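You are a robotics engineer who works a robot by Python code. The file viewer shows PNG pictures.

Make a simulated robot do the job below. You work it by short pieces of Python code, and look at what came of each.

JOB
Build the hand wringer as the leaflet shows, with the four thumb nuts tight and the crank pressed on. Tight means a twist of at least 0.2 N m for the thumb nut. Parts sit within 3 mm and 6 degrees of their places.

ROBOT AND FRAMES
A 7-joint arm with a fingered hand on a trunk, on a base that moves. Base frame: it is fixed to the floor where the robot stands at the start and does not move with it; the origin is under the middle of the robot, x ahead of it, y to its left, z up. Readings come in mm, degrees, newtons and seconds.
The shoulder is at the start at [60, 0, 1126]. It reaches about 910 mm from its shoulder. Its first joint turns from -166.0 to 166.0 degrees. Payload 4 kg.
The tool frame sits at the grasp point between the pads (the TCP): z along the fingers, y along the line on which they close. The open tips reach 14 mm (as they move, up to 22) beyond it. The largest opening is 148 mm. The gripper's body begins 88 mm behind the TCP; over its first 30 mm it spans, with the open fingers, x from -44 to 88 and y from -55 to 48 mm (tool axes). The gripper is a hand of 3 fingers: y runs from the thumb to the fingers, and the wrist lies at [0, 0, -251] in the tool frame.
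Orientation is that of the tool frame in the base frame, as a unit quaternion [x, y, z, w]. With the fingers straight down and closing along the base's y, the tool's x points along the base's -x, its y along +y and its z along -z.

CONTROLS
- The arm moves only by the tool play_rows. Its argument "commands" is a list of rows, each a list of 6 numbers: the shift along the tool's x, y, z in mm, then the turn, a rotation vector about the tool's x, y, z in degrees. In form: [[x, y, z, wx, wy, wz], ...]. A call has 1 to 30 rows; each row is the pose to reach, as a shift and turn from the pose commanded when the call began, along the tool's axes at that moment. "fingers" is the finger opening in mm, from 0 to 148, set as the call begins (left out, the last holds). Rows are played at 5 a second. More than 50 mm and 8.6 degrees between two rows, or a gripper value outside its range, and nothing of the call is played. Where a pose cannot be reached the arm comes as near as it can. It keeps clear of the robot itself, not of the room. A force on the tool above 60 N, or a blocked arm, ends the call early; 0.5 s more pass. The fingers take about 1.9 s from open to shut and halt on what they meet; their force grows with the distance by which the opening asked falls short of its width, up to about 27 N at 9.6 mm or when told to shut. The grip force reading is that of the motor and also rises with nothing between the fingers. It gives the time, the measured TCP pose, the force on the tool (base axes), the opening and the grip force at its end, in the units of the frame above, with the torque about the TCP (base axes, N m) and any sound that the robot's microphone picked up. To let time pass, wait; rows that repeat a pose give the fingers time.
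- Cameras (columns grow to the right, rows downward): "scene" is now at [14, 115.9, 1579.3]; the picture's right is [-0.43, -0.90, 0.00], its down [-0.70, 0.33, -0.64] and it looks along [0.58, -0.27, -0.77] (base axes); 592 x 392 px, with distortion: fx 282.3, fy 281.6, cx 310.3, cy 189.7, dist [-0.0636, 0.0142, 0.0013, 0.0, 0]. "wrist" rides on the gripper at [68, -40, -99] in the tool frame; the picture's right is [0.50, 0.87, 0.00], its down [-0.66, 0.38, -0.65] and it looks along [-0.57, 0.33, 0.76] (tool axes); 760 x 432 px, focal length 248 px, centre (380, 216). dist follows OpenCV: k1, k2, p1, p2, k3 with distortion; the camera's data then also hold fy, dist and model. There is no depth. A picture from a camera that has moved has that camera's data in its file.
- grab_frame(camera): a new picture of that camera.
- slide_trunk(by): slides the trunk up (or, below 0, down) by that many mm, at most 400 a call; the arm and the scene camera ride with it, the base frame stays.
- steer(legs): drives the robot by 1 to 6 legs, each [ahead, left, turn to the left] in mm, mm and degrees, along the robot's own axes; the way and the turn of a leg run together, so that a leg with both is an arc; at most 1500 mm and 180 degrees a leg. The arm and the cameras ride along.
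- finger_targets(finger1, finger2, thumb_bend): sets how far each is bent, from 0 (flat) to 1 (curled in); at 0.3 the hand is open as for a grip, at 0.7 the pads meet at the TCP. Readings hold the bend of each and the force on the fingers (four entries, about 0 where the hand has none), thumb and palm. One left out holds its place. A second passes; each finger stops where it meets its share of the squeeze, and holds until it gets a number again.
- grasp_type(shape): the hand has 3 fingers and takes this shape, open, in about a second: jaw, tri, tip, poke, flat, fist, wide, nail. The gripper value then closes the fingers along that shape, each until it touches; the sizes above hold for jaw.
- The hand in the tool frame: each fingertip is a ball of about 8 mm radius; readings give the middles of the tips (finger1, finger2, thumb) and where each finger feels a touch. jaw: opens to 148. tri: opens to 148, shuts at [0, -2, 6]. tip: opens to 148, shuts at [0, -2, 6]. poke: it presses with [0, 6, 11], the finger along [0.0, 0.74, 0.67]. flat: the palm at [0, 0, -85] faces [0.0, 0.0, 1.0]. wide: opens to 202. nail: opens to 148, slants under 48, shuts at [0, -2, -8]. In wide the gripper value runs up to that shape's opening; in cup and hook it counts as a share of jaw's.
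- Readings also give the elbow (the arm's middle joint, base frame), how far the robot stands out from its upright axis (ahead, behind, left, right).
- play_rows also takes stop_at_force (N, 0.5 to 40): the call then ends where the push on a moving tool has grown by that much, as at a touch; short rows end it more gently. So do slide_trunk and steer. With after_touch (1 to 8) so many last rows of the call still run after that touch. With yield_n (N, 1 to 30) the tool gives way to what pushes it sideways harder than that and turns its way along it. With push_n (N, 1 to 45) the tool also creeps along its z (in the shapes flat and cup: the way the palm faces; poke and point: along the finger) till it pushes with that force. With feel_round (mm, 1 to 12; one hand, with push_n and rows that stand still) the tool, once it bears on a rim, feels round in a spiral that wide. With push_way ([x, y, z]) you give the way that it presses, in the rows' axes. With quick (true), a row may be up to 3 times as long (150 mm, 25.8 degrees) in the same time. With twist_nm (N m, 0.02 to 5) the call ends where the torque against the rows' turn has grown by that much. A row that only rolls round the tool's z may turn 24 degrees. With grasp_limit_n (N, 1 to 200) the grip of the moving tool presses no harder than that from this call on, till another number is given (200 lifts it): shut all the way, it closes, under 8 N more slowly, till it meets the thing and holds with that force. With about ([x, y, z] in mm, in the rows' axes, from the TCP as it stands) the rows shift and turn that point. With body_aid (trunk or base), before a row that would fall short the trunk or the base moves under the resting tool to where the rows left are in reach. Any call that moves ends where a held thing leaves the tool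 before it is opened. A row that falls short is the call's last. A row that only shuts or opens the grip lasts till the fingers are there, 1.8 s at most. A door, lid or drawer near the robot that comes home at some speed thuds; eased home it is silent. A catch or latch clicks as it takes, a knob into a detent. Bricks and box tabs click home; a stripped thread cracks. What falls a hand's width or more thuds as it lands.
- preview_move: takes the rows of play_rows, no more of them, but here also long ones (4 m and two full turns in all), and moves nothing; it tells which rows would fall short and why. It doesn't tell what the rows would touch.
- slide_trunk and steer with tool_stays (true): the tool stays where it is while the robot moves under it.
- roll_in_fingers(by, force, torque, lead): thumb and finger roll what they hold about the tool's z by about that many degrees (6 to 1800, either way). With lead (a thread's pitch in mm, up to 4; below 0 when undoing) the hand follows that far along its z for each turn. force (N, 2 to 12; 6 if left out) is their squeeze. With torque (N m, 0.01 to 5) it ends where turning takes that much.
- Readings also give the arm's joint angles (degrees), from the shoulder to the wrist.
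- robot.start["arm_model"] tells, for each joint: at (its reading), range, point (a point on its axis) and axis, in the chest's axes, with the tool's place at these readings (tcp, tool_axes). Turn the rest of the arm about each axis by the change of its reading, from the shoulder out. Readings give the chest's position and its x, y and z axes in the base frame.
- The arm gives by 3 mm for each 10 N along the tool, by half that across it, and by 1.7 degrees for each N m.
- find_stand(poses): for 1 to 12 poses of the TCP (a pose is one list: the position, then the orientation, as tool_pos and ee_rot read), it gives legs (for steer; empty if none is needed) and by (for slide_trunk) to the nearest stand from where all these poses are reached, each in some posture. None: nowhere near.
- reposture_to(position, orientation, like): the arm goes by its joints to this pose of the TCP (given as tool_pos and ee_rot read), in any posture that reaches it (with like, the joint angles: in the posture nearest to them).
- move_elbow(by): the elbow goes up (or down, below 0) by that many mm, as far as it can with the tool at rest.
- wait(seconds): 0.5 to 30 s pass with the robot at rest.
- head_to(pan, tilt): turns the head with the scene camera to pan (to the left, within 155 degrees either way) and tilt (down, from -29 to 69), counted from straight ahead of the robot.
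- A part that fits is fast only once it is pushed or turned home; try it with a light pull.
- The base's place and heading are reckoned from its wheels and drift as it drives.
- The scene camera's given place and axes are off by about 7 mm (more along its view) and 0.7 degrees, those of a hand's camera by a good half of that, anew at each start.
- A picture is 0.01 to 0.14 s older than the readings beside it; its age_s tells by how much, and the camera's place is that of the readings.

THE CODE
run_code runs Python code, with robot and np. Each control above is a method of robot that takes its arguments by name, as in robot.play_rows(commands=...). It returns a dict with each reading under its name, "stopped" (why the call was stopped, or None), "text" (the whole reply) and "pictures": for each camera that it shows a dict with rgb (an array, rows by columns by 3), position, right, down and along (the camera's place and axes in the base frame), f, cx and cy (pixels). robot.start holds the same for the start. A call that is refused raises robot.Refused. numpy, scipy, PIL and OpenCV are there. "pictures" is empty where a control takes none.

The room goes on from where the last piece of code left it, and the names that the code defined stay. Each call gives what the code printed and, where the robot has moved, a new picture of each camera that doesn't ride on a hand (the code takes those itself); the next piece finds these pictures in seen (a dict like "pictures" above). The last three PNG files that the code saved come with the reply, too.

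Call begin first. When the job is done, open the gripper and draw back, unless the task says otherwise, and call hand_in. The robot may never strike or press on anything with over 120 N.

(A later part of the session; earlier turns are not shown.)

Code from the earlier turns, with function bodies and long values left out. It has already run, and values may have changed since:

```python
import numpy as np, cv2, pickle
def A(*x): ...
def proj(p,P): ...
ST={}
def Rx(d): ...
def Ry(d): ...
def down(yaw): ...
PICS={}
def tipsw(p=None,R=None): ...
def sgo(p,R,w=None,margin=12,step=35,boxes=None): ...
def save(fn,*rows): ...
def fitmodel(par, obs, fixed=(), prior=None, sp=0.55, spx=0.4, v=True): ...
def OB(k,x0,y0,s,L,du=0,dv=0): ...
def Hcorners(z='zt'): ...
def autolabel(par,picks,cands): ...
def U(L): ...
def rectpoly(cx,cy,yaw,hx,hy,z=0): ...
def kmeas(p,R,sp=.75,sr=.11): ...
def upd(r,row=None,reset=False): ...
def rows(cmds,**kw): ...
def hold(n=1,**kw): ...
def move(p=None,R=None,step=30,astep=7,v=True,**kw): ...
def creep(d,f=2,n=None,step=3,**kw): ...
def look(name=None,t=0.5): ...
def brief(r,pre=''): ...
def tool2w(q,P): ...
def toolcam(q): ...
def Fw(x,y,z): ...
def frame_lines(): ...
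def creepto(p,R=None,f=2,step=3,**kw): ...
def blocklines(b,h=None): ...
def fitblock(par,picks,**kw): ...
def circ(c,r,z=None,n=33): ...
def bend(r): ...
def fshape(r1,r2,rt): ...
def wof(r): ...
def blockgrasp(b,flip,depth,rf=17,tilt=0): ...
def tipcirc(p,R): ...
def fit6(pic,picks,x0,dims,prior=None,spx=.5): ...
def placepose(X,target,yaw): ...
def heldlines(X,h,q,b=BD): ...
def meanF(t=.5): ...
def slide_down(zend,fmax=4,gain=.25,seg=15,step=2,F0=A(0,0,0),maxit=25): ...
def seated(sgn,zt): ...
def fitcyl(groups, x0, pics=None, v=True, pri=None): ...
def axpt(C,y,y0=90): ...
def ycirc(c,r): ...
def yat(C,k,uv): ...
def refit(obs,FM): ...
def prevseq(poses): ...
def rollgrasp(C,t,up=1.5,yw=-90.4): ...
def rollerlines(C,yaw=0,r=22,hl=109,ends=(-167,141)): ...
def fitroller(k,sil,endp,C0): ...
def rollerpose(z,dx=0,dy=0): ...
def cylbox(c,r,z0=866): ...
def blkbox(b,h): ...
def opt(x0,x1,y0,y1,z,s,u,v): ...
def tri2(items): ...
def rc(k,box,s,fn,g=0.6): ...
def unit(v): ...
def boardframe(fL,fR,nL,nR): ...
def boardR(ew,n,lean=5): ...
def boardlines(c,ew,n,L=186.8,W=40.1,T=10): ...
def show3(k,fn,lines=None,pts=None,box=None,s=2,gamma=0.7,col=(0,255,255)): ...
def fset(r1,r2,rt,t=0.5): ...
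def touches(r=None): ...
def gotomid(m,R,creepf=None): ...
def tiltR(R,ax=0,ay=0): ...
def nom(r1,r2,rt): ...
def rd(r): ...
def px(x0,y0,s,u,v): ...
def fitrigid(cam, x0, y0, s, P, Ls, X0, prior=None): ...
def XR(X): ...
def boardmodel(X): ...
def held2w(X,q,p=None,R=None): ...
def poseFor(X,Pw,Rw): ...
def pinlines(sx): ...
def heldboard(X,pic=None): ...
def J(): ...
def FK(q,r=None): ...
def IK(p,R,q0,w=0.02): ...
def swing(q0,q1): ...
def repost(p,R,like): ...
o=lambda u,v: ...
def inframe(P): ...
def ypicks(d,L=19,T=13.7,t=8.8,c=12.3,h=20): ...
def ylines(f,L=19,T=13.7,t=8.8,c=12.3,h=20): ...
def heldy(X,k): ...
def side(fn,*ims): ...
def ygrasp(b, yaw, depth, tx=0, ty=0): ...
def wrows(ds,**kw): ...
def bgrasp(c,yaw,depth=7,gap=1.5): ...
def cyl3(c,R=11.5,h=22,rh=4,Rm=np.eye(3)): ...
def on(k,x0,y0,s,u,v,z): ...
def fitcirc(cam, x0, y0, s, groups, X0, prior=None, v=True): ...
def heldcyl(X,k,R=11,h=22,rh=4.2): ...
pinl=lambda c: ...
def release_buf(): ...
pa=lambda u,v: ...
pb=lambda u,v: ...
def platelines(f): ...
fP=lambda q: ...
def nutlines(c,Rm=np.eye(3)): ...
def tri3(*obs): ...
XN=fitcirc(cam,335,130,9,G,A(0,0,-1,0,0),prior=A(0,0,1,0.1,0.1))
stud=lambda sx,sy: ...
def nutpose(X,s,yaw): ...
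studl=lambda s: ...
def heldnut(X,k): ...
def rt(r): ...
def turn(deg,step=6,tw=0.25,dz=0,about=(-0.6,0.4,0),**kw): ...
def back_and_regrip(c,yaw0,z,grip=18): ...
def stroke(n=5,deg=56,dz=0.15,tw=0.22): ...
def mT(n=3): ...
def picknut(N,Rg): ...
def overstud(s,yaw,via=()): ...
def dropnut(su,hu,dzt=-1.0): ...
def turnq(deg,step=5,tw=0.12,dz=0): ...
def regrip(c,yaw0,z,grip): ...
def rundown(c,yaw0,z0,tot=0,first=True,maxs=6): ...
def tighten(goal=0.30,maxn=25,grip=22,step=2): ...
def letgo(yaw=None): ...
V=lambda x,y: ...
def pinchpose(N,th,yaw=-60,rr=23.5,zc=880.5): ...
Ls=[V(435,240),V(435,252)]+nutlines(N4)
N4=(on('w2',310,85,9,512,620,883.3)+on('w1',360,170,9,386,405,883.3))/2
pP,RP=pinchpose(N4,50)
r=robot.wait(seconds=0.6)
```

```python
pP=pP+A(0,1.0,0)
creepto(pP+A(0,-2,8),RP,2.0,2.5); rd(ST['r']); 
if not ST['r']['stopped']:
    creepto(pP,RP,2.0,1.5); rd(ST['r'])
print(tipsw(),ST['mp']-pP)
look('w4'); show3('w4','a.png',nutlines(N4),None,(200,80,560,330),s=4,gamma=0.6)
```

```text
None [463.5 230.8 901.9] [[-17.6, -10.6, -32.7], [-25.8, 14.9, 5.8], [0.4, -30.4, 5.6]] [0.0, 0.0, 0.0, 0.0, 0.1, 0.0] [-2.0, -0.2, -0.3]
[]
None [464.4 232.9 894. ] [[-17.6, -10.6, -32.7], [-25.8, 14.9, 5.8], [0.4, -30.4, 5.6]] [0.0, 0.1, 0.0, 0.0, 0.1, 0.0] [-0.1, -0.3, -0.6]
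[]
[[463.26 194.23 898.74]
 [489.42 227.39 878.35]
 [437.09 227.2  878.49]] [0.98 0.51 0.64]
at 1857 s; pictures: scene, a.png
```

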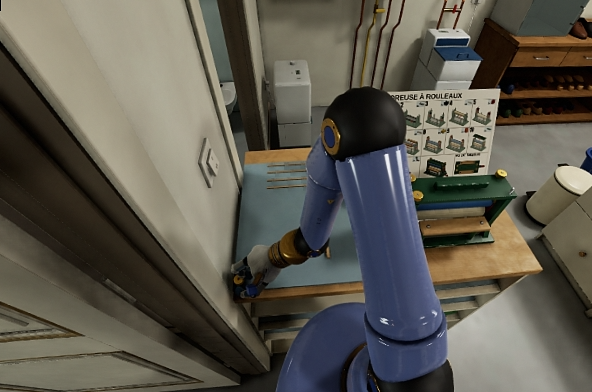

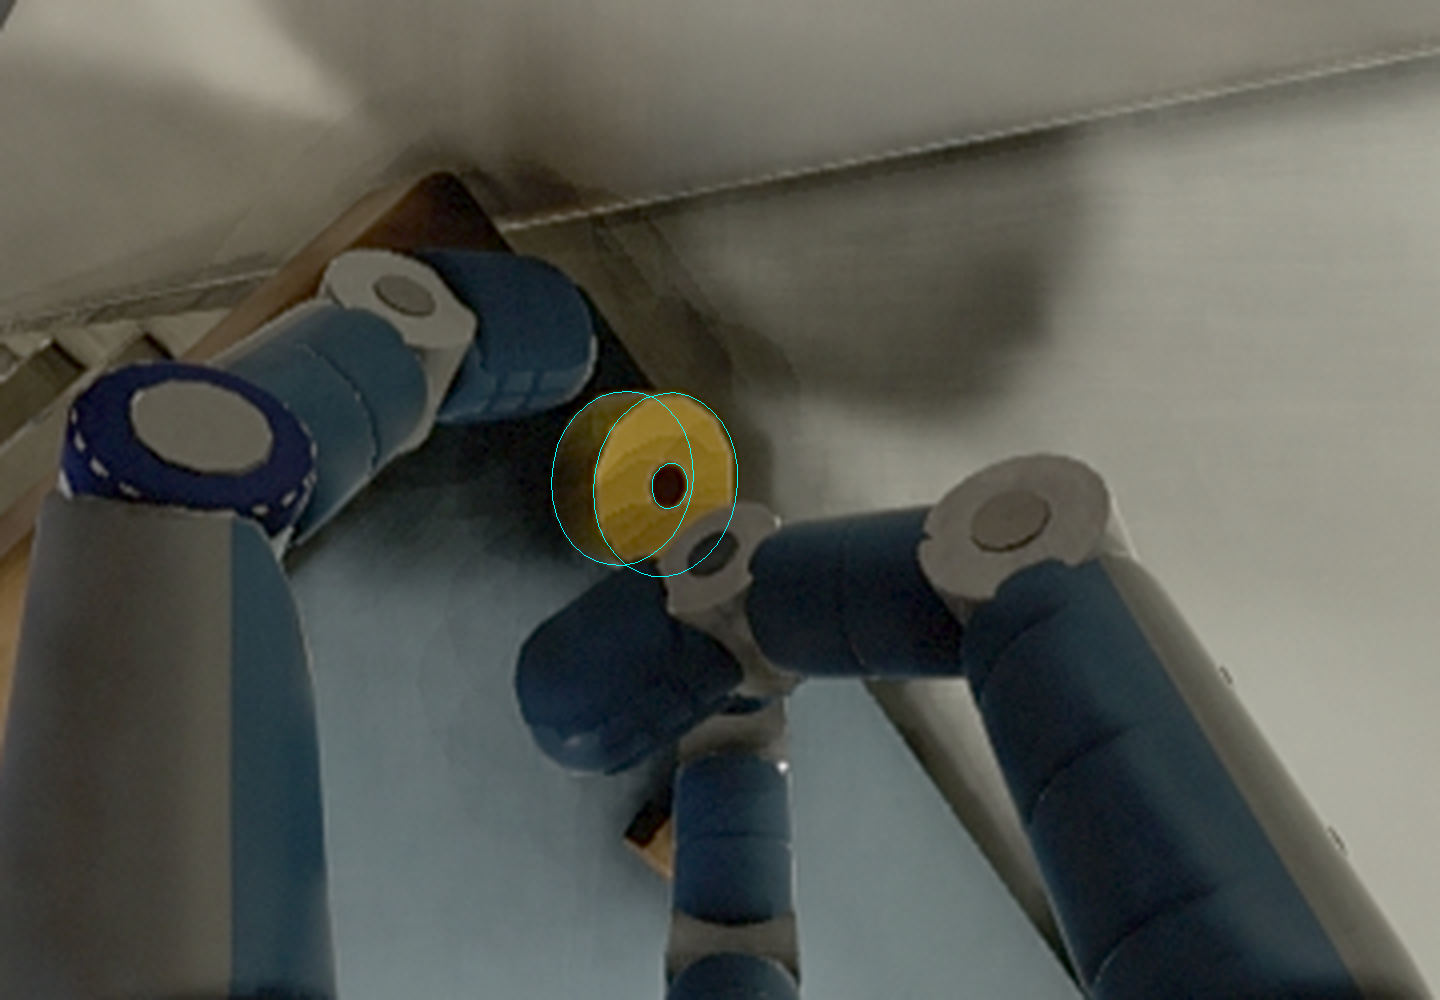

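```python
def f2t(rr,t=0.5):
    r=robot.finger_targets(finger2=float(bend(rr)),thumb_bend=float(bend(rr))); upd(r); r=robot.wait(seconds=t); upd(r)
    print(rr,r['bend'],r['fingertips'],r['finger forces'],r['mean force'] if 'mean force' in r else ''); touches(r); return r
for rr in (26,24,22,20):
    r=f2t(rr)
    if min(r['finger forces'][1],r['finger forces'][4])>2.5: break
print(tipsw())
look('w5'); show3('w5','a.png',nutlines(N4),None,(200,80,560,330),s=4,gamma=0.6)
```

```text
26 [0.93, 0.6, 0.39] [[-17.6, -10.6, -32.7], [-23.2, 12.7, 6.1], [0.0, -23.5, 1.5]] [0.0, 0.0, 0.1, 0.1, 0.2, 0.0] [-0.24, 0.24, 0.15]
[]
24 [0.93, 0.62, 0.6] [[-17.6, -10.6, -32.7], [-20.6, 12.0, 6.3], [0.8, -20.5, -0.9]] [0.0, 2.9, 0.1, 0.0, 2.7, 0.0] [-0.07, -0.17, -0.43]
['touch: [-, [-16.0, 7.5, 4.9], [-3.7, -16.0, 1.7]]']
[[463.32 194.14 898.92]
 [484.35 229.66 880.56]
 [445.5  225.54 886.9 ]]
at 1861 s; pictures: scene, a.png
```

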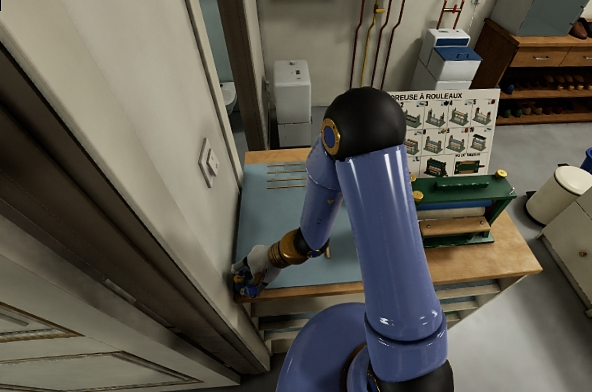

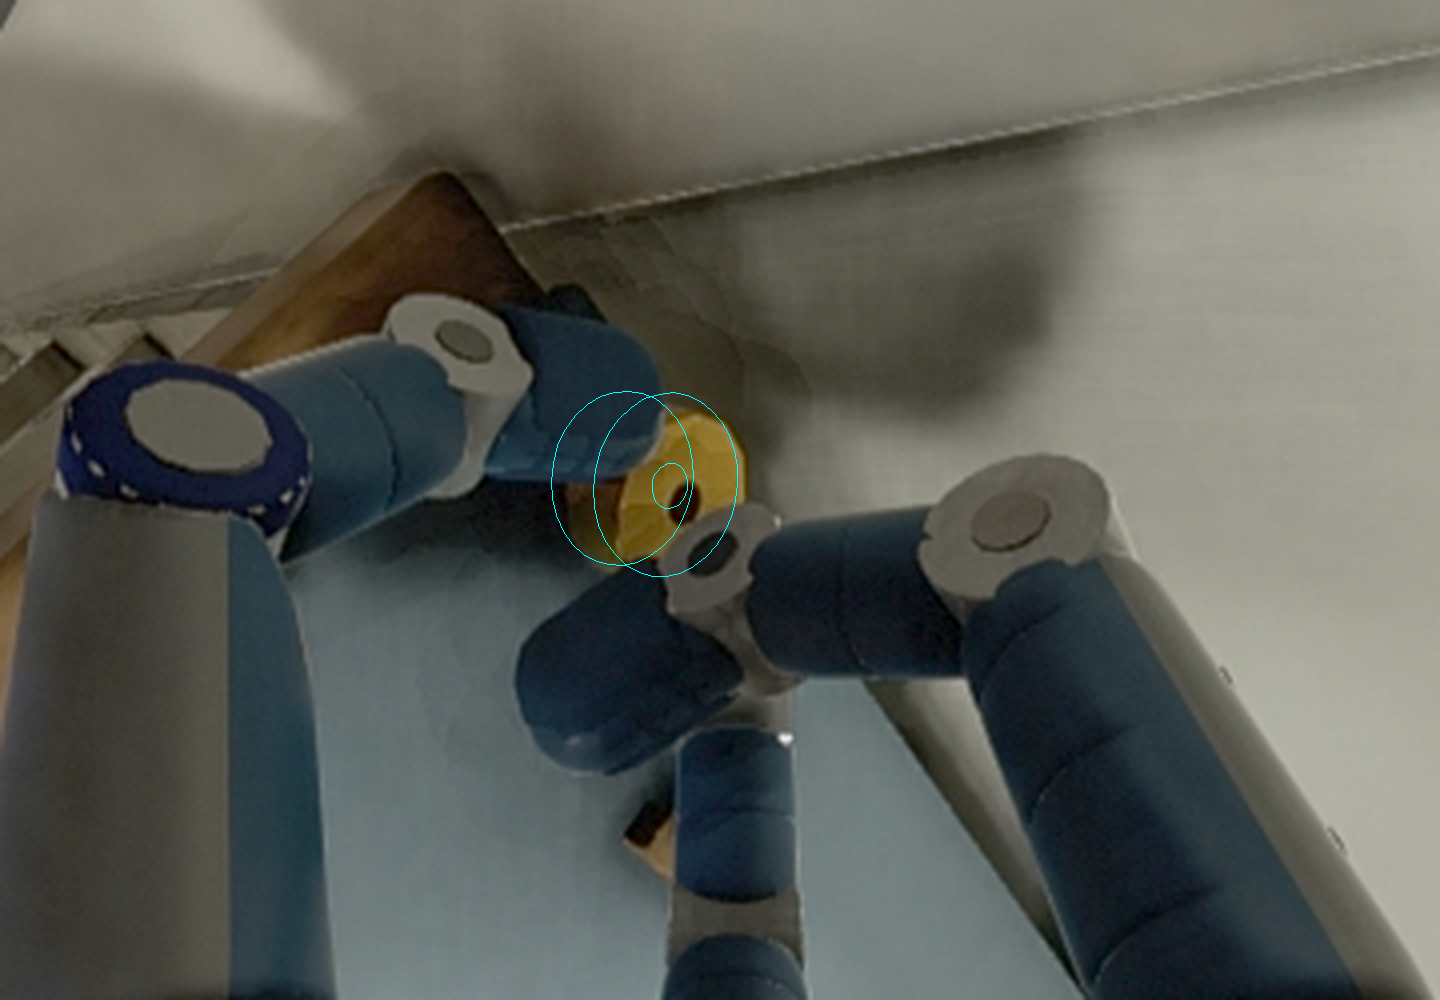

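```python
show3('w5','a.png',None,None,(325,165,405,245),s=12,gamma=0.6)
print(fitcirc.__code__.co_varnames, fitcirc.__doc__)
import dis
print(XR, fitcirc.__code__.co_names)
```

```text
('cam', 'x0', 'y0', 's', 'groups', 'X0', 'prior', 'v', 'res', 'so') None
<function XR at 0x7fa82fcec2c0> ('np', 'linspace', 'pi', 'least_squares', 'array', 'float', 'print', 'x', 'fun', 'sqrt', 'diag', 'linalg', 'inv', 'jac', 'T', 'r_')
at 1861 s; pictures: a.png
```

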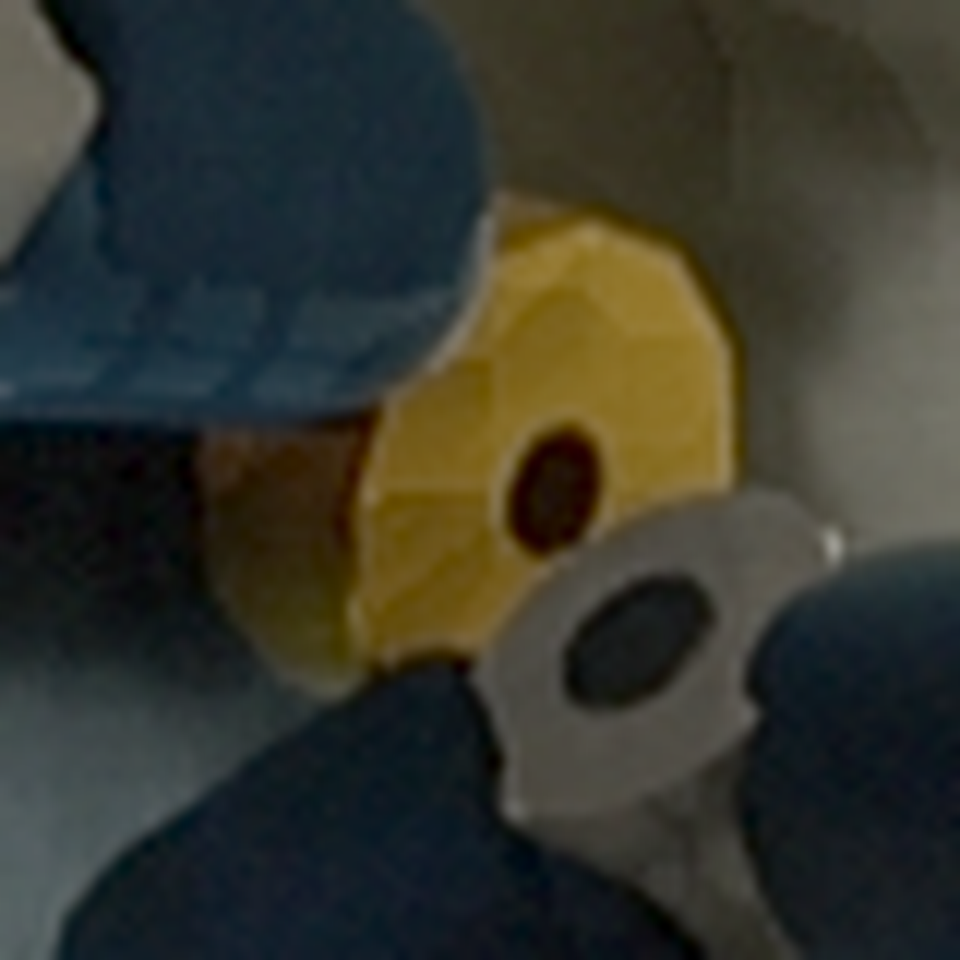

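```python
from scipy.optimize import least_squares
def fitnut(k,x0,y0,s,top,hole,low,c0,sig=(3,3,2)):
    p=PICS[k]; th=np.linspace(0,2*np.pi,361)
    def Rm(X): return Rx(X[3])@Ry(X[4])
    def res(X):
        R=Rm(X); c=X[:3]; out=[]
        for pts,rr,z in ((top,12.7,0),(low,13,-10.5)):
            C=np.array([proj(p,c+R@A(rr*np.cos(t),rr*np.sin(t),z)) for t in th])
            for u,v in pts: out.append(np.min(np.linalg.norm(C-px(x0,y0,s,u,v),axis=1)))
        out+=list(2*(np.array(proj(p,c))-px(x0,y0,s,*hole)))
        out+=list((c-c0)/np.array(sig)*0.4)
        return np.array(out)
    so=least_squares(res,np.r_[c0,0,5.],diff_step=None,x_scale=[1,1,1,3,3]); print(so.x,so.fun); return so.x,Rm(so.x)
Xn,Rn=fitnut('w5',325,165,12,[(600,222),(690,262),(735,350),(733,470),(365,500),(362,620),(395,400),(490,268)],(552,490),[(200,450),(208,580),(270,665),(330,692)],N4+A(1,0,1))
show3('w5','a.png',nutlines(Xn[:3],Rn),None,(325,165,405,245),s=10,gamma=0.6)
print(Rn[:,2])
```

```text
[465.47 227.34 886.     1.03  12.41] [ 0.11  0.27  0.55  0.26  0.33  0.06  0.3   0.2   0.21  0.17  0.08  0.37  0.85  0.2   0.14 -0.15  0.34]
[ 0.21 -0.02  0.98]
at 1861 s; pictures: a.png
```

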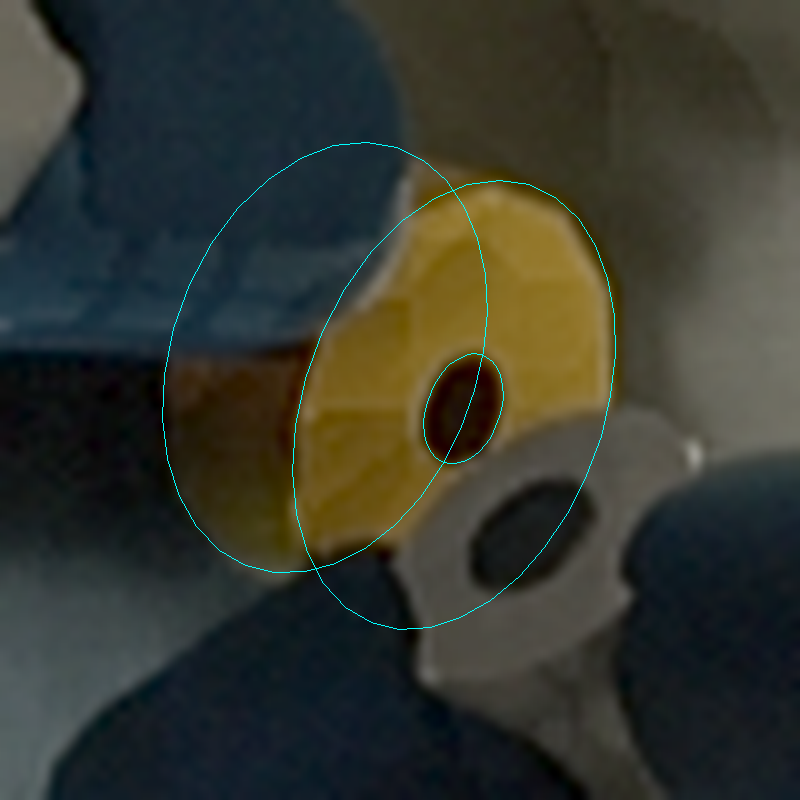

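```python
cT=RP.T@(Xn[:3]-ST['p']); RnT=RP.T@Rn   # nut in tool frame
p0=ST['p'].copy()
move(p0+A(0,0,3.5),RP,step=1.5,v=False); rd(ST['r'])
assert min(ST['r']['finger forces'][1],ST['r']['finger forces'][4])>1.5
creepto(p0+A(0,-55,4),RP,2.5,4); rd(ST['r']); J()
look('w6'); show3('w6','a.png',nutlines(ST['p']+RP@cT,RP@RnT),None,(200,80,560,330),s=4,gamma=0.6)
```

```text
None [463.9 232.1 896. ] [[-17.6, -10.6, -32.7], [-20.6, 12.0, 6.3], [0.8, -20.5, -0.9]] [0.0, 2.9, 0.1, 0.0, 2.8, 0.0] [0.1, -0.5, -0.7]
['touch: [-, [-16.3, 6.6, 5.4], [-3.8, -14.9, 1.4]]']
None [463.9 177.9 897.3] [[-17.6, -10.6, -32.7], [-20.6, 12.0, 6.3], [0.8, -20.5, -0.9]] [0.0, 2.8, 0.0, 0.0, 2.8, 0.0] [-0.7, 1.2, 0.2]
['touch: [-, [-16.0, 6.7, 5.4], [-4.3, -14.5, 2.7]]']
joints [  -6.   35.    6.  143.  100.   46. -118.] turn [290.0, -50.0] elbow [ 417.  -41. 1381.]
at 1866 s; pictures: scene, a.png
```

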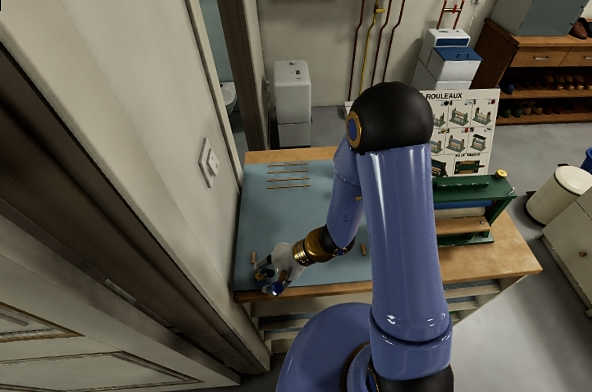

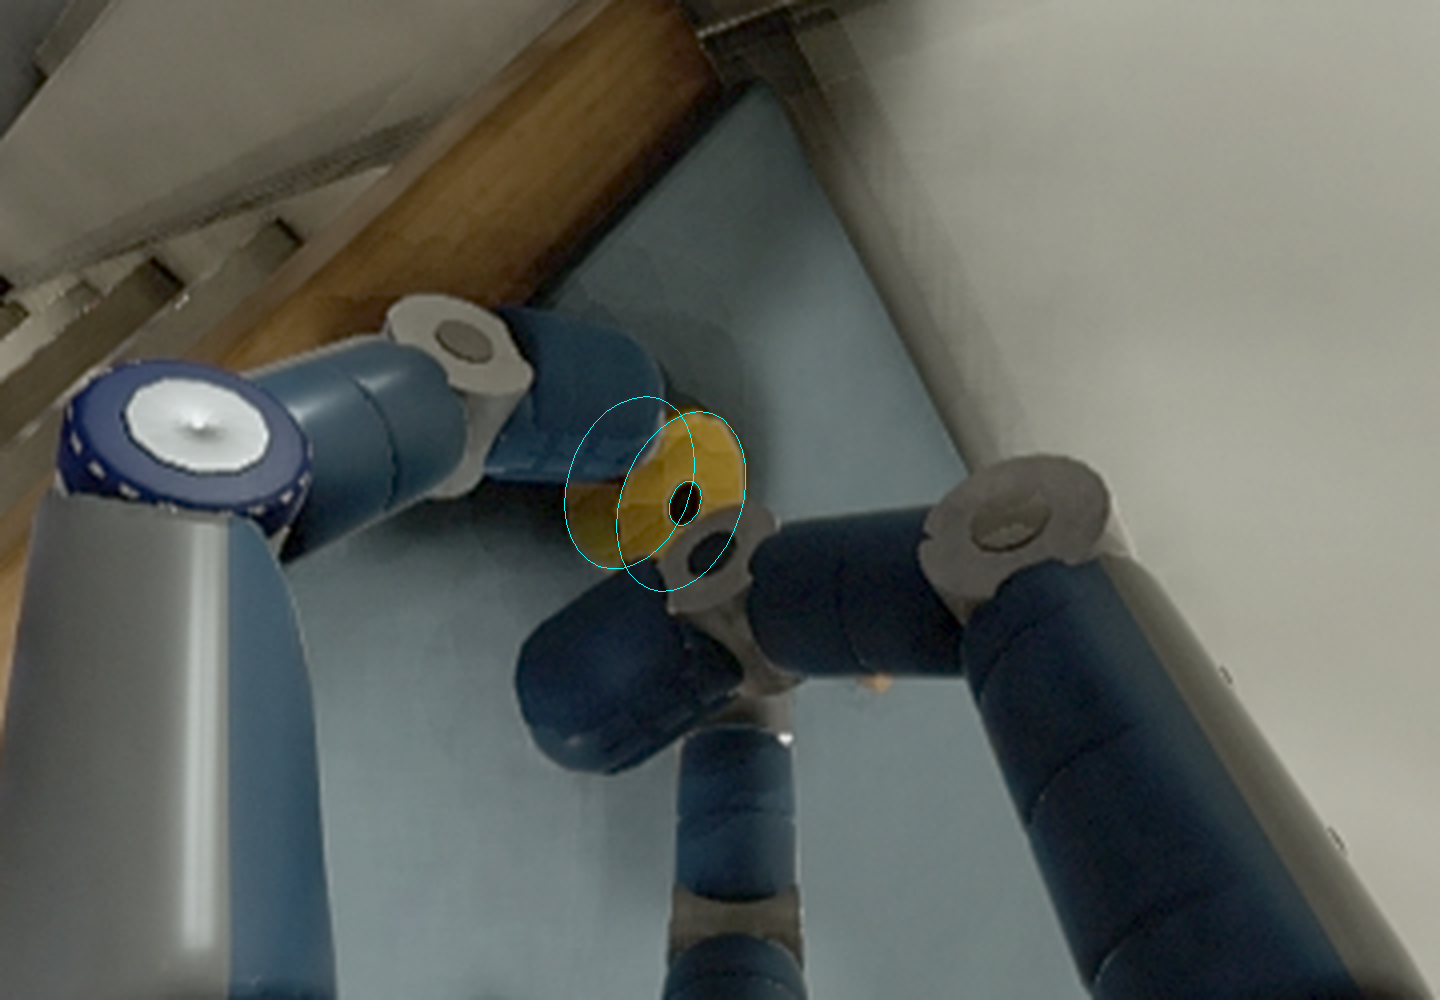

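```python
creepto(p0+A(15,-80,4),RP,2.5,4); assert not ST['r']['stopped']
creepto(p0+A(52,-82,5),RP,2.5,4); assert not ST['r']['stopped']; J()
cw=ST['p']+RP@cT
RL=Rn.T@RP
pL=A(cw[0],cw[1],889.5)-RL@cT
print(cw,pL,[ (pL+RL@A(*t)+A(0,0,-5.2)).round(1) for t in ((0.8,-20.5,-0.9),(0,-23.5,1.5),(0,-28,4),(0,-30,5.6),(-25.8,14.9,5.8))])
print(prevseq([(pL,RL),(pL+A(0,0,-6),RL)]))
move(pL,RL,step=5,astep=2,v=False); rd(ST['r']); J()
look('w6'); show3('w6','a.png',nutlines(ST['p']+RL@cT,RL@RnT),None,(200,80,560,330),s=4,gamma=0.6)
```

```text
joints [  -2.   37.    3.  134.   87.   48. -108.] turn [280.0, -60.0] elbow [ 428.  -59. 1372.]
[517.54 145.39 890.93] [514.12 150.59 896.5 ] [array([497.8, 143.6, 880.9]), array([496.4, 144. , 877.3]), array([493.3, 144.4, 873.2]), array([492. , 145. , 871.1]), array([542.6, 145.2, 882.2])]
every row is in reach
None [513.9 152.5 898.1] [[-17.6, -10.6, -32.7], [-20.6, 12.0, 6.3], [0.8, -20.5, -0.9]] [0.0, 2.8, 0.0, 0.0, 2.8, 0.0] [0.2, 0.4, -0.9]
['touch: [-, [-15.9, 6.8, 5.6], [-4.6, -14.9, 1.3]]']
joints [  -3.   35.    4.  141.  103.   47. -132.] turn [360.0, -40.0] elbow [ 420.  -57. 1378.]
at 1872 s; pictures: scene, a.png
```

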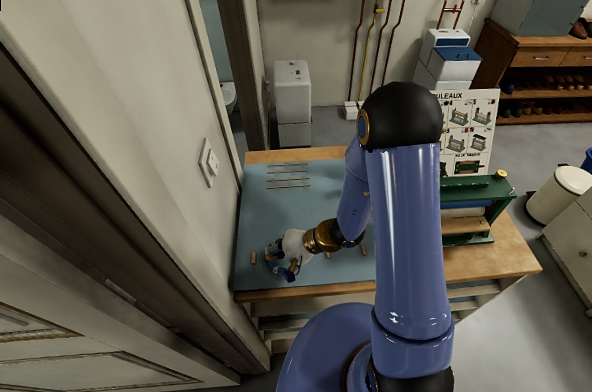

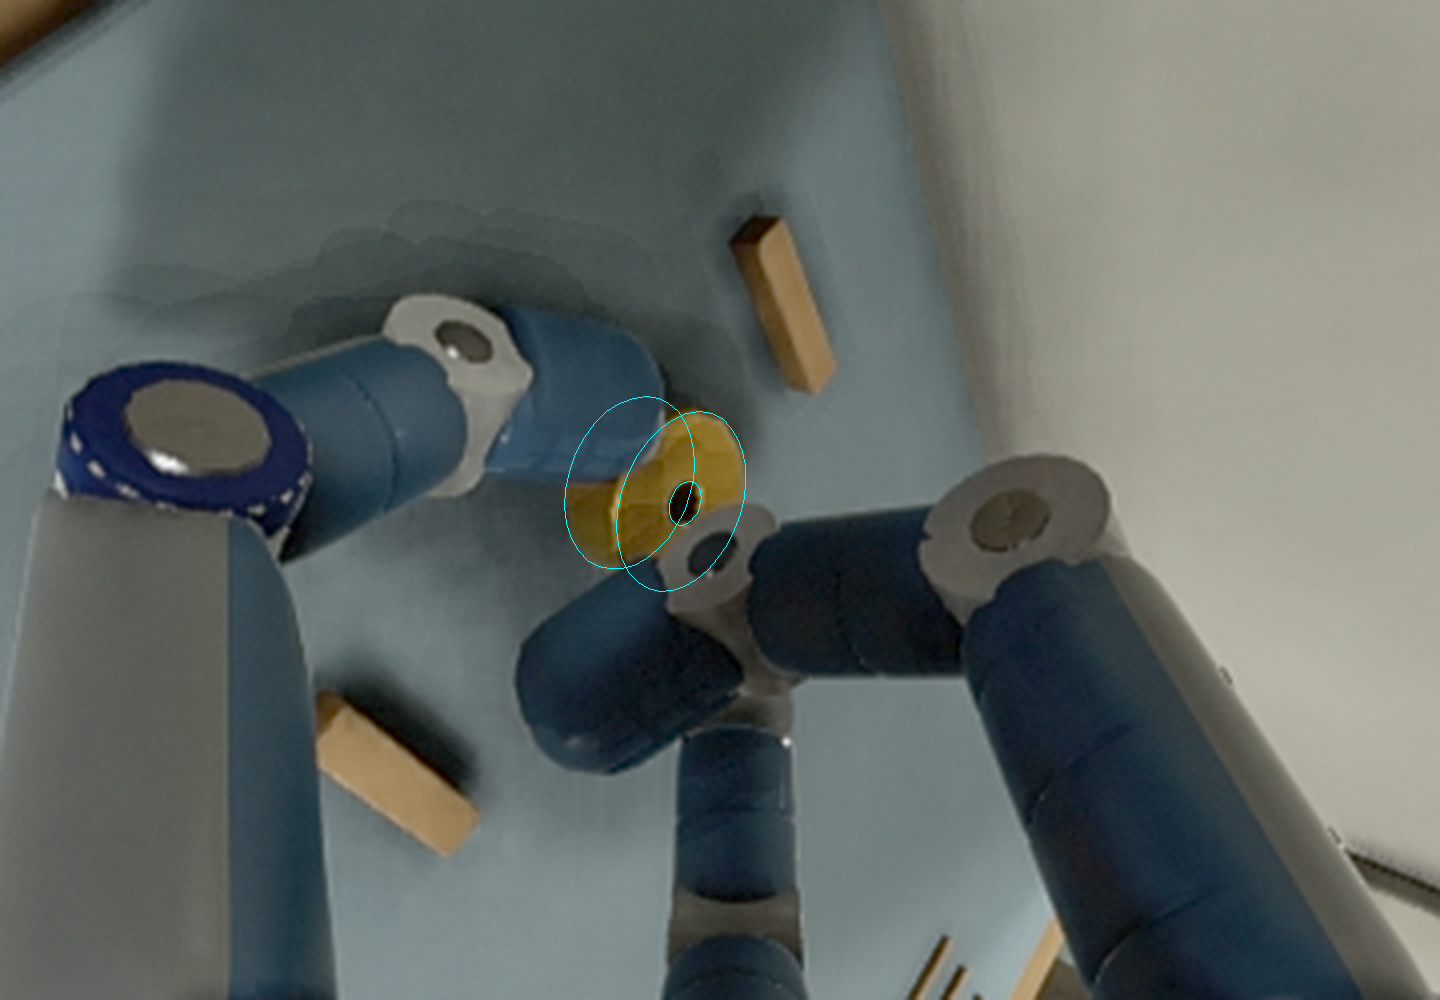

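```python
wrows([(0,0,-0.6*i) for i in range(1,16)],stop_at_force=1.5); rd(ST['r']); print(ST['p']+RL@cT, ST['mp']+RL@cT)
r=robot.wait(seconds=0.6); upd(r); print(r['mean force'],r['finger forces'])
```

```text
stopped in row 14: the force on the tool changed by as much as was asked; the commanded pose now lies on the row's line, as far along as the tool got [514.1 151.6 890. ] [[-17.6, -10.6, -32.7], [-27.1, 15.2, 5.9], [-0.7, -13.1, -3.6]] [0.1, 2.3, 0.1, 0.0, 2.1, 0.0] [-0.4, -0.3, -0.4]
['touch: [-, [-22.3, 11.4, 5.6], [-4.8, -9.0, 3.9]]']
[517.52 146.4  883.  ] [517.52 146.4  883.  ]
[0.43, 0.11, 0.05] [0.1, 2.5, 0.0, 0.1, 2.2, 0.0]
at 1876 s; pictures: scene
```

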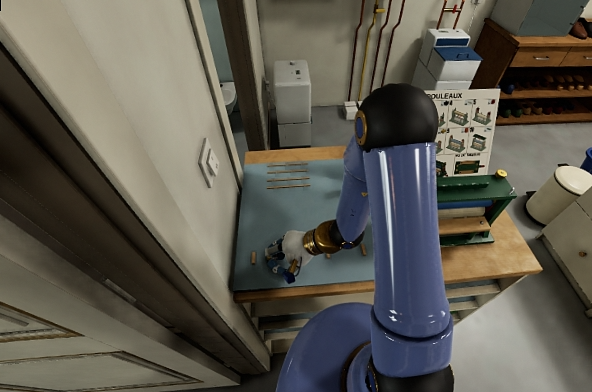

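```python
look('w7'); show3('w7','a.png',nutlines(ST['p']+RL@cT,RL@RnT),None,(200,80,560,330),s=4,gamma=0.6); print(tipsw()); print(ST['r']['text'])
show3('w7','b.png',None,None,(315,175,395,255),s=12,gamma=0.6)
```

```text
[[512.01 113.83 896.  ]
 [542.18 145.49 879.97]
 [501.46 143.69 885.35]]
clock: 1876.5
tool_pos: [514.2, 151.6, 890.1]
ee_rot: [0.414, 0.805, 0.406, -0.122]
contact_force: [0.6, 0.7, -0.4]
mean force: [0.2, 0.16, 0.04]
wrist_torque: [-0.01, -0.03, -0.02]
grip_width: 17.4
grasp_force: 1.9
shape: fingers
bend: [0.93, 0.58, 0.61]
finger forces: [0.1, 2.5, 0.1, 0.1, 2.2, 0.1]
fingertips: [[-17.6, -10.6, -32.7], [-27.1, 14.0, 5.7], [0.3, -14.8, -4.8]]
touch: [-, [-22.0, 9.9, 5.4], [-4.5, -10.3, 3.2]]
joint angles: [-2.8, 36.8, 3.6, 140.4, 104.2, 47.4, -133.1]
elbow: [429.5, -56.8, 1370.9]
trunk travel left (down, up): [-560.0, 30.0]
robot x, y, heading: [137.8, -69.0, -0.0]
stands out: [438.0, 327.0, 328.0, 282.0]
chest position: [136.1, -67.6, 1124.6]
chest axes: [[1.0, 0.0002, -0.0001], [-0.0002, 1.0, -0.0001], [0.0001, 0.0001, 1.0]]
head pan, tilt: [-5.0, 50.1]
at 1876 s; pictures: scene, a.png, b.png
```

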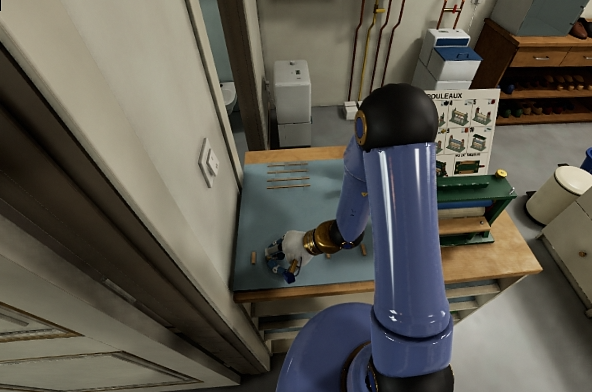

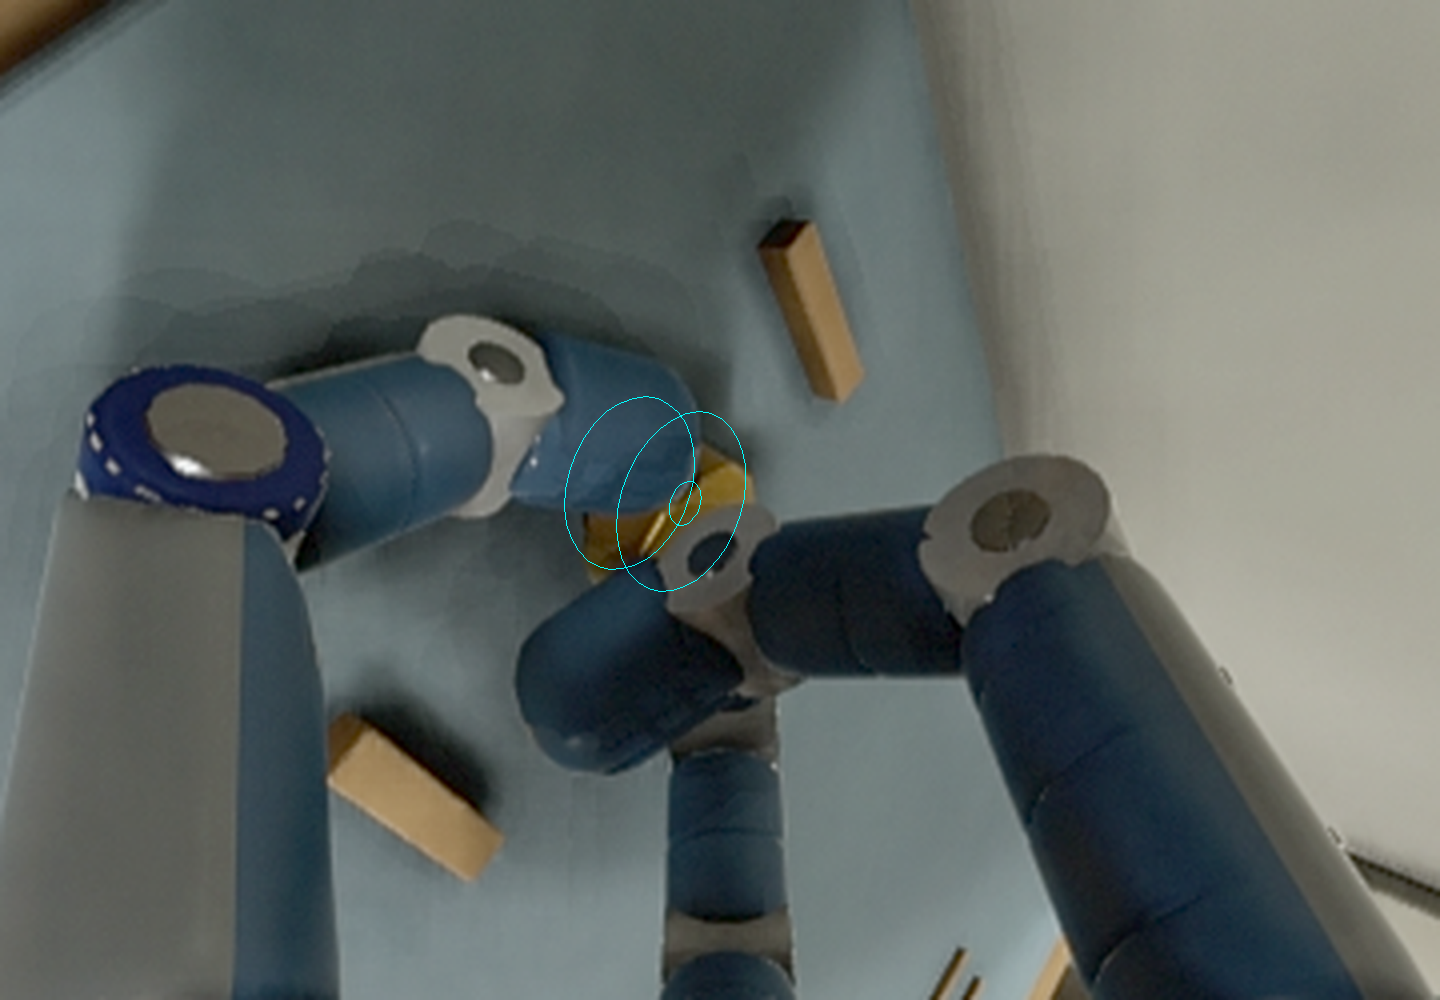

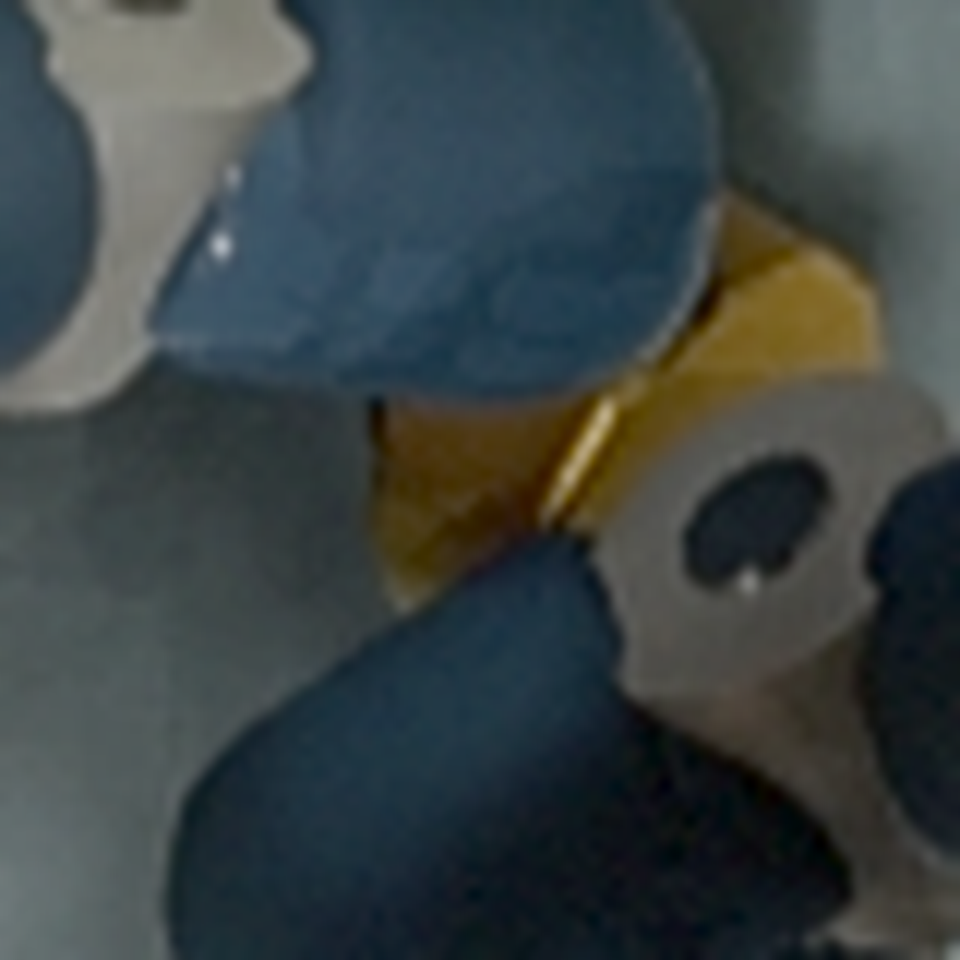

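```python
def fitnut(k,x0,y0,s,top,hole,low,c0,sig=(3,3,2),t0=(0,5.)):
    p=PICS[k]; th=np.linspace(0,2*np.pi,361)
    def Rm(X): return Rx(X[3])@Ry(X[4])
    def res(X):
        R=Rm(X); c=X[:3]; out=[]
        for pts,rr,z in ((top,12.7,0),(low,13,-10.5)):
            C=np.array([proj(p,c+R@A(rr*np.cos(t),rr*np.sin(t),z)) for t in th])
            for u,v in pts: out.append(np.min(np.linalg.norm(C-px(x0,y0,s,u,v),axis=1)))
        if hole: out+=list(2*(np.array(proj(p,c))-px(x0,y0,s,*hole)))
        out+=list((c-c0)/np.array(sig)*0.4)
        return np.array(out)
    so=least_squares(res,np.r_[c0,t0],diff_step=None,x_scale=[1,1,1,3,3]); print(so.x,so.fun); return so.x,Rm(so.x)
Xn,Rn=fitnut('w7',315,175,12,[(800,245),(878,310),(660,350),(605,410),(545,525)],None,[(372,430),(372,540),(400,605)],A(523,145,885),t0=(0,15))
show3('w7','a.png',nutlines(Xn[:3],Rn),None,(315,175,395,255),s=10,gamma=0.6)
for t in ([-22.0, 9.9, 5.4], [-4.5, -10.3, 3.2]): w=ST['p']+RL@A(*t); print(w,Rn.T@(w-Xn[:3]))
```

```text
[523.3  144.89 884.05   4.11  13.63] [ 0.3   0.09  0.58  0.15  0.35  0.21  0.52  0.18  0.04 -0.02 -0.19]
[535.82 146.81 880.66] [12.99  1.67 -0.47]
[509.06 148.47 880.16] [-12.87   3.29  -7.38]
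at 1876 s; pictures: a.png
```

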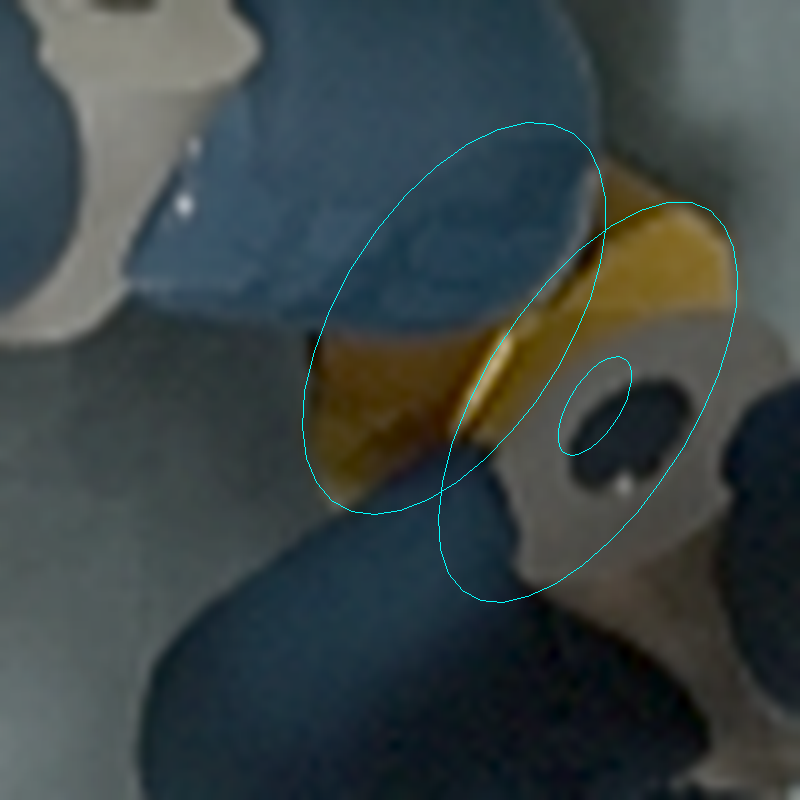

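```python
r=robot.finger_targets(finger2=0.54,thumb_bend=0.598); upd(r); r=robot.wait(seconds=0.8); upd(r); rd(r); print(tipsw())
look('w8'); show3('w8','a.png',nutlines(A(519,145.5,883.3)),None,(200,80,560,330),s=4,gamma=0.6)
```

```text
None [514.1 151.6 890.1] [[-17.6, -10.6, -32.7], [-33.4, 19.3, 5.7], [0.4, -19.6, -4.3]] [0.0, 0.0, 0.1, 0.1, 0.0, 0.0] [-0.2, -0.4, -0.4]
[]
[[512.01 113.83 896.  ]
 [550.19 143.65 879.55]
 [497.79 142.56 882.43]]
at 1879 s; pictures: scene, a.png
```

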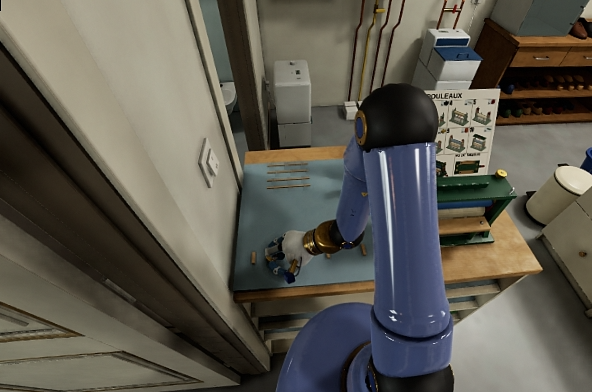

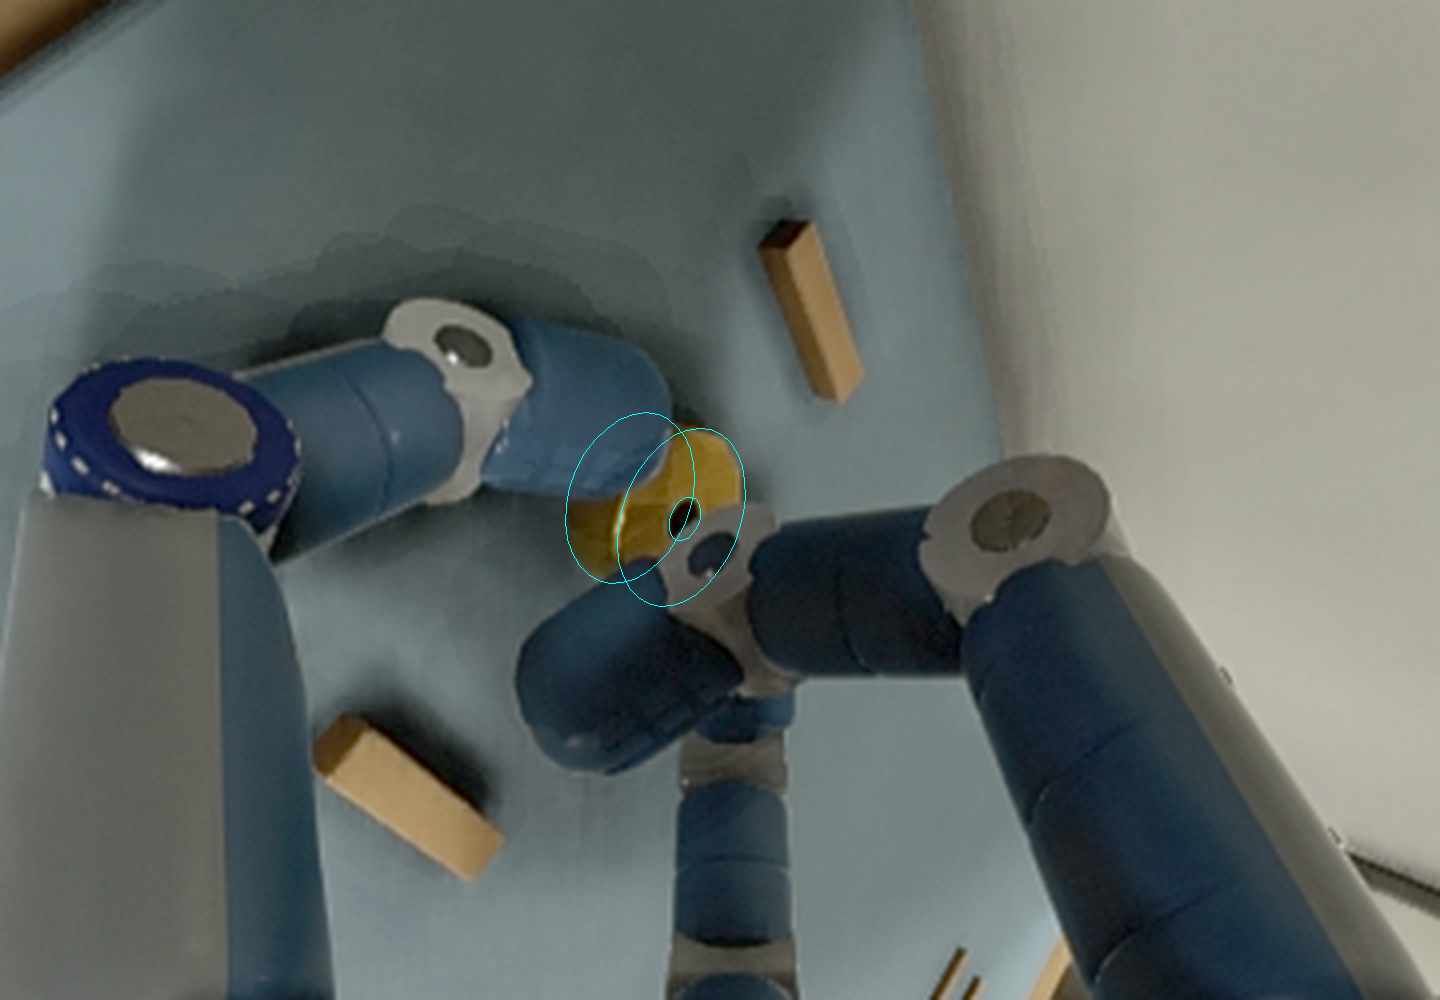

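```python
wrows([(-2,0,0),(-4,0,0),(-4,0,3),(-4,0,8),(-4,0,18),(-4,0,35),(0,0,55)]); rd(ST['r'])
r=robot.grasp_type(shape='tip'); upd(r); r=robot.play_rows(commands=[[0,0,0,0,0,0]]*9,fingers=40); upd(r); rd(r)
move(A(519,145,950),Rx(25)@down(-50),v=False); move(A(519,145,945),down(-30),v=False); J()
Rg=down(-10); move(A(519,145.5,925),Rg,v=False); J()
look('n1'); show3('n1','a.png',nutlines(A(519,145.5,883.3)),None,(330,100,430,200),s=8,gamma=0.6)
```

```text
None [514.4 150.9 946.5] [[-17.6, -10.6, -32.7], [-33.4, 19.3, 5.7], [0.4, -19.6, -4.3]] [0.0, 0.0, 0.1, 0.1, 0.0, 0.1] [0.3, 0.7, -0.1]
[]
None [514.3 150.7 946.4] [[24.0, 13.4, 5.3], [-24.2, 14.4, 5.1], [0.6, -27.8, 6.0]] [0.0, 0.0, 0.0, 0.0, 0.0, 0.0] [0.4, 0.7, -0.2]
[]
joints [-45.  22. -13. 120.   8.  39. -33.] turn [250.0, -200.0] elbow [ 314.   34. 1422.]
joints [-40.  24.  -7. 121.   5.  36. -51.] turn [270.0, -180.0] elbow [ 330.   38. 1422.]
at 1889 s; pictures: scene, a.png
```

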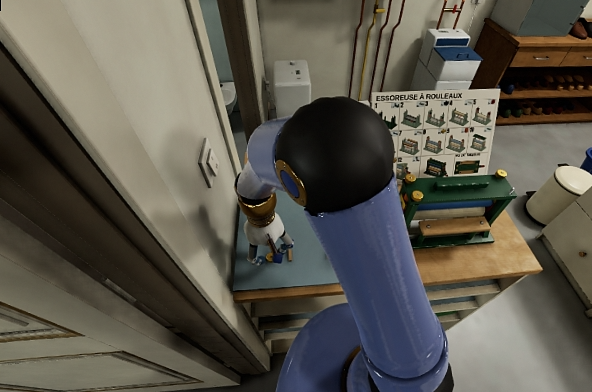

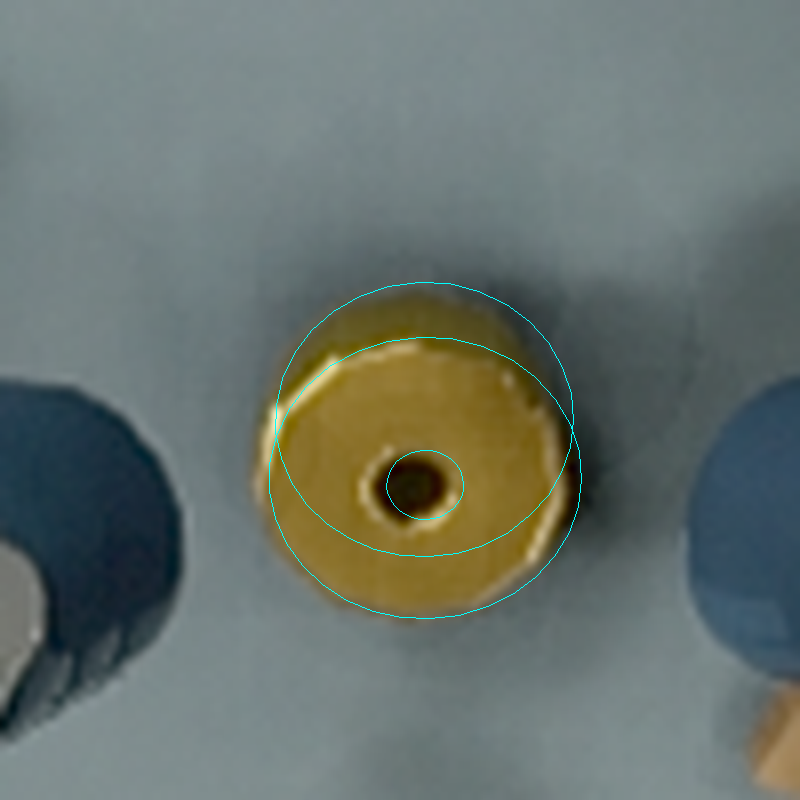

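```python
N=on('n1',330,100,8,411,488,883.3); print(N)
picknut(N,Rg)
move(ST['p']+A(0,0,40),Rg,step=10,v=False)
look('n2'); show3('n2','a.png',heldnut(XN,'n2'),None,box=(335,130,435,230),s=8,gamma=0.7,col=(255,0,255))
```

```text
[519.64 144.47 883.3 ]
None [518.8 144.4 885.4] [[24.0, 13.4, 5.3], [-24.2, 14.4, 5.1], [0.6, -27.8, 6.0]] [0.0, 0.1, 0.0, 0.0, 0.0, 0.1] [-0.8, 0.3, 0.6]
[]
None [518.9 144.5 885. ] [[16.2, 8.7, 4.4], [-16.3, 9.3, 7.2], [-0.9, -17.8, 4.8]] [9.5, 10.0, 0.0, 0.0, 9.4, 0.0] [0.4, -0.5, 0.2]
['touch: [[11.3, 7.2, 5.2], [-11.8, 5.5, 5.8], [1.0, -13.1, 5.0]]']
None [519.8 144.2 893.1] [[16.8, 9.6, 5.4], [-16.3, 9.3, 7.2], [-0.9, -17.8, 4.8]] [9.6, 9.8, 0.0, 0.1, 9.6, 0.0] [0.6, 1.2, -0.4]
['touch: [[11.7, 7.7, 6.1], [-11.2, 6.7, 5.7], [1.0, -12.8, 4.4]]']
at 1898 s; pictures: scene, a.png
```

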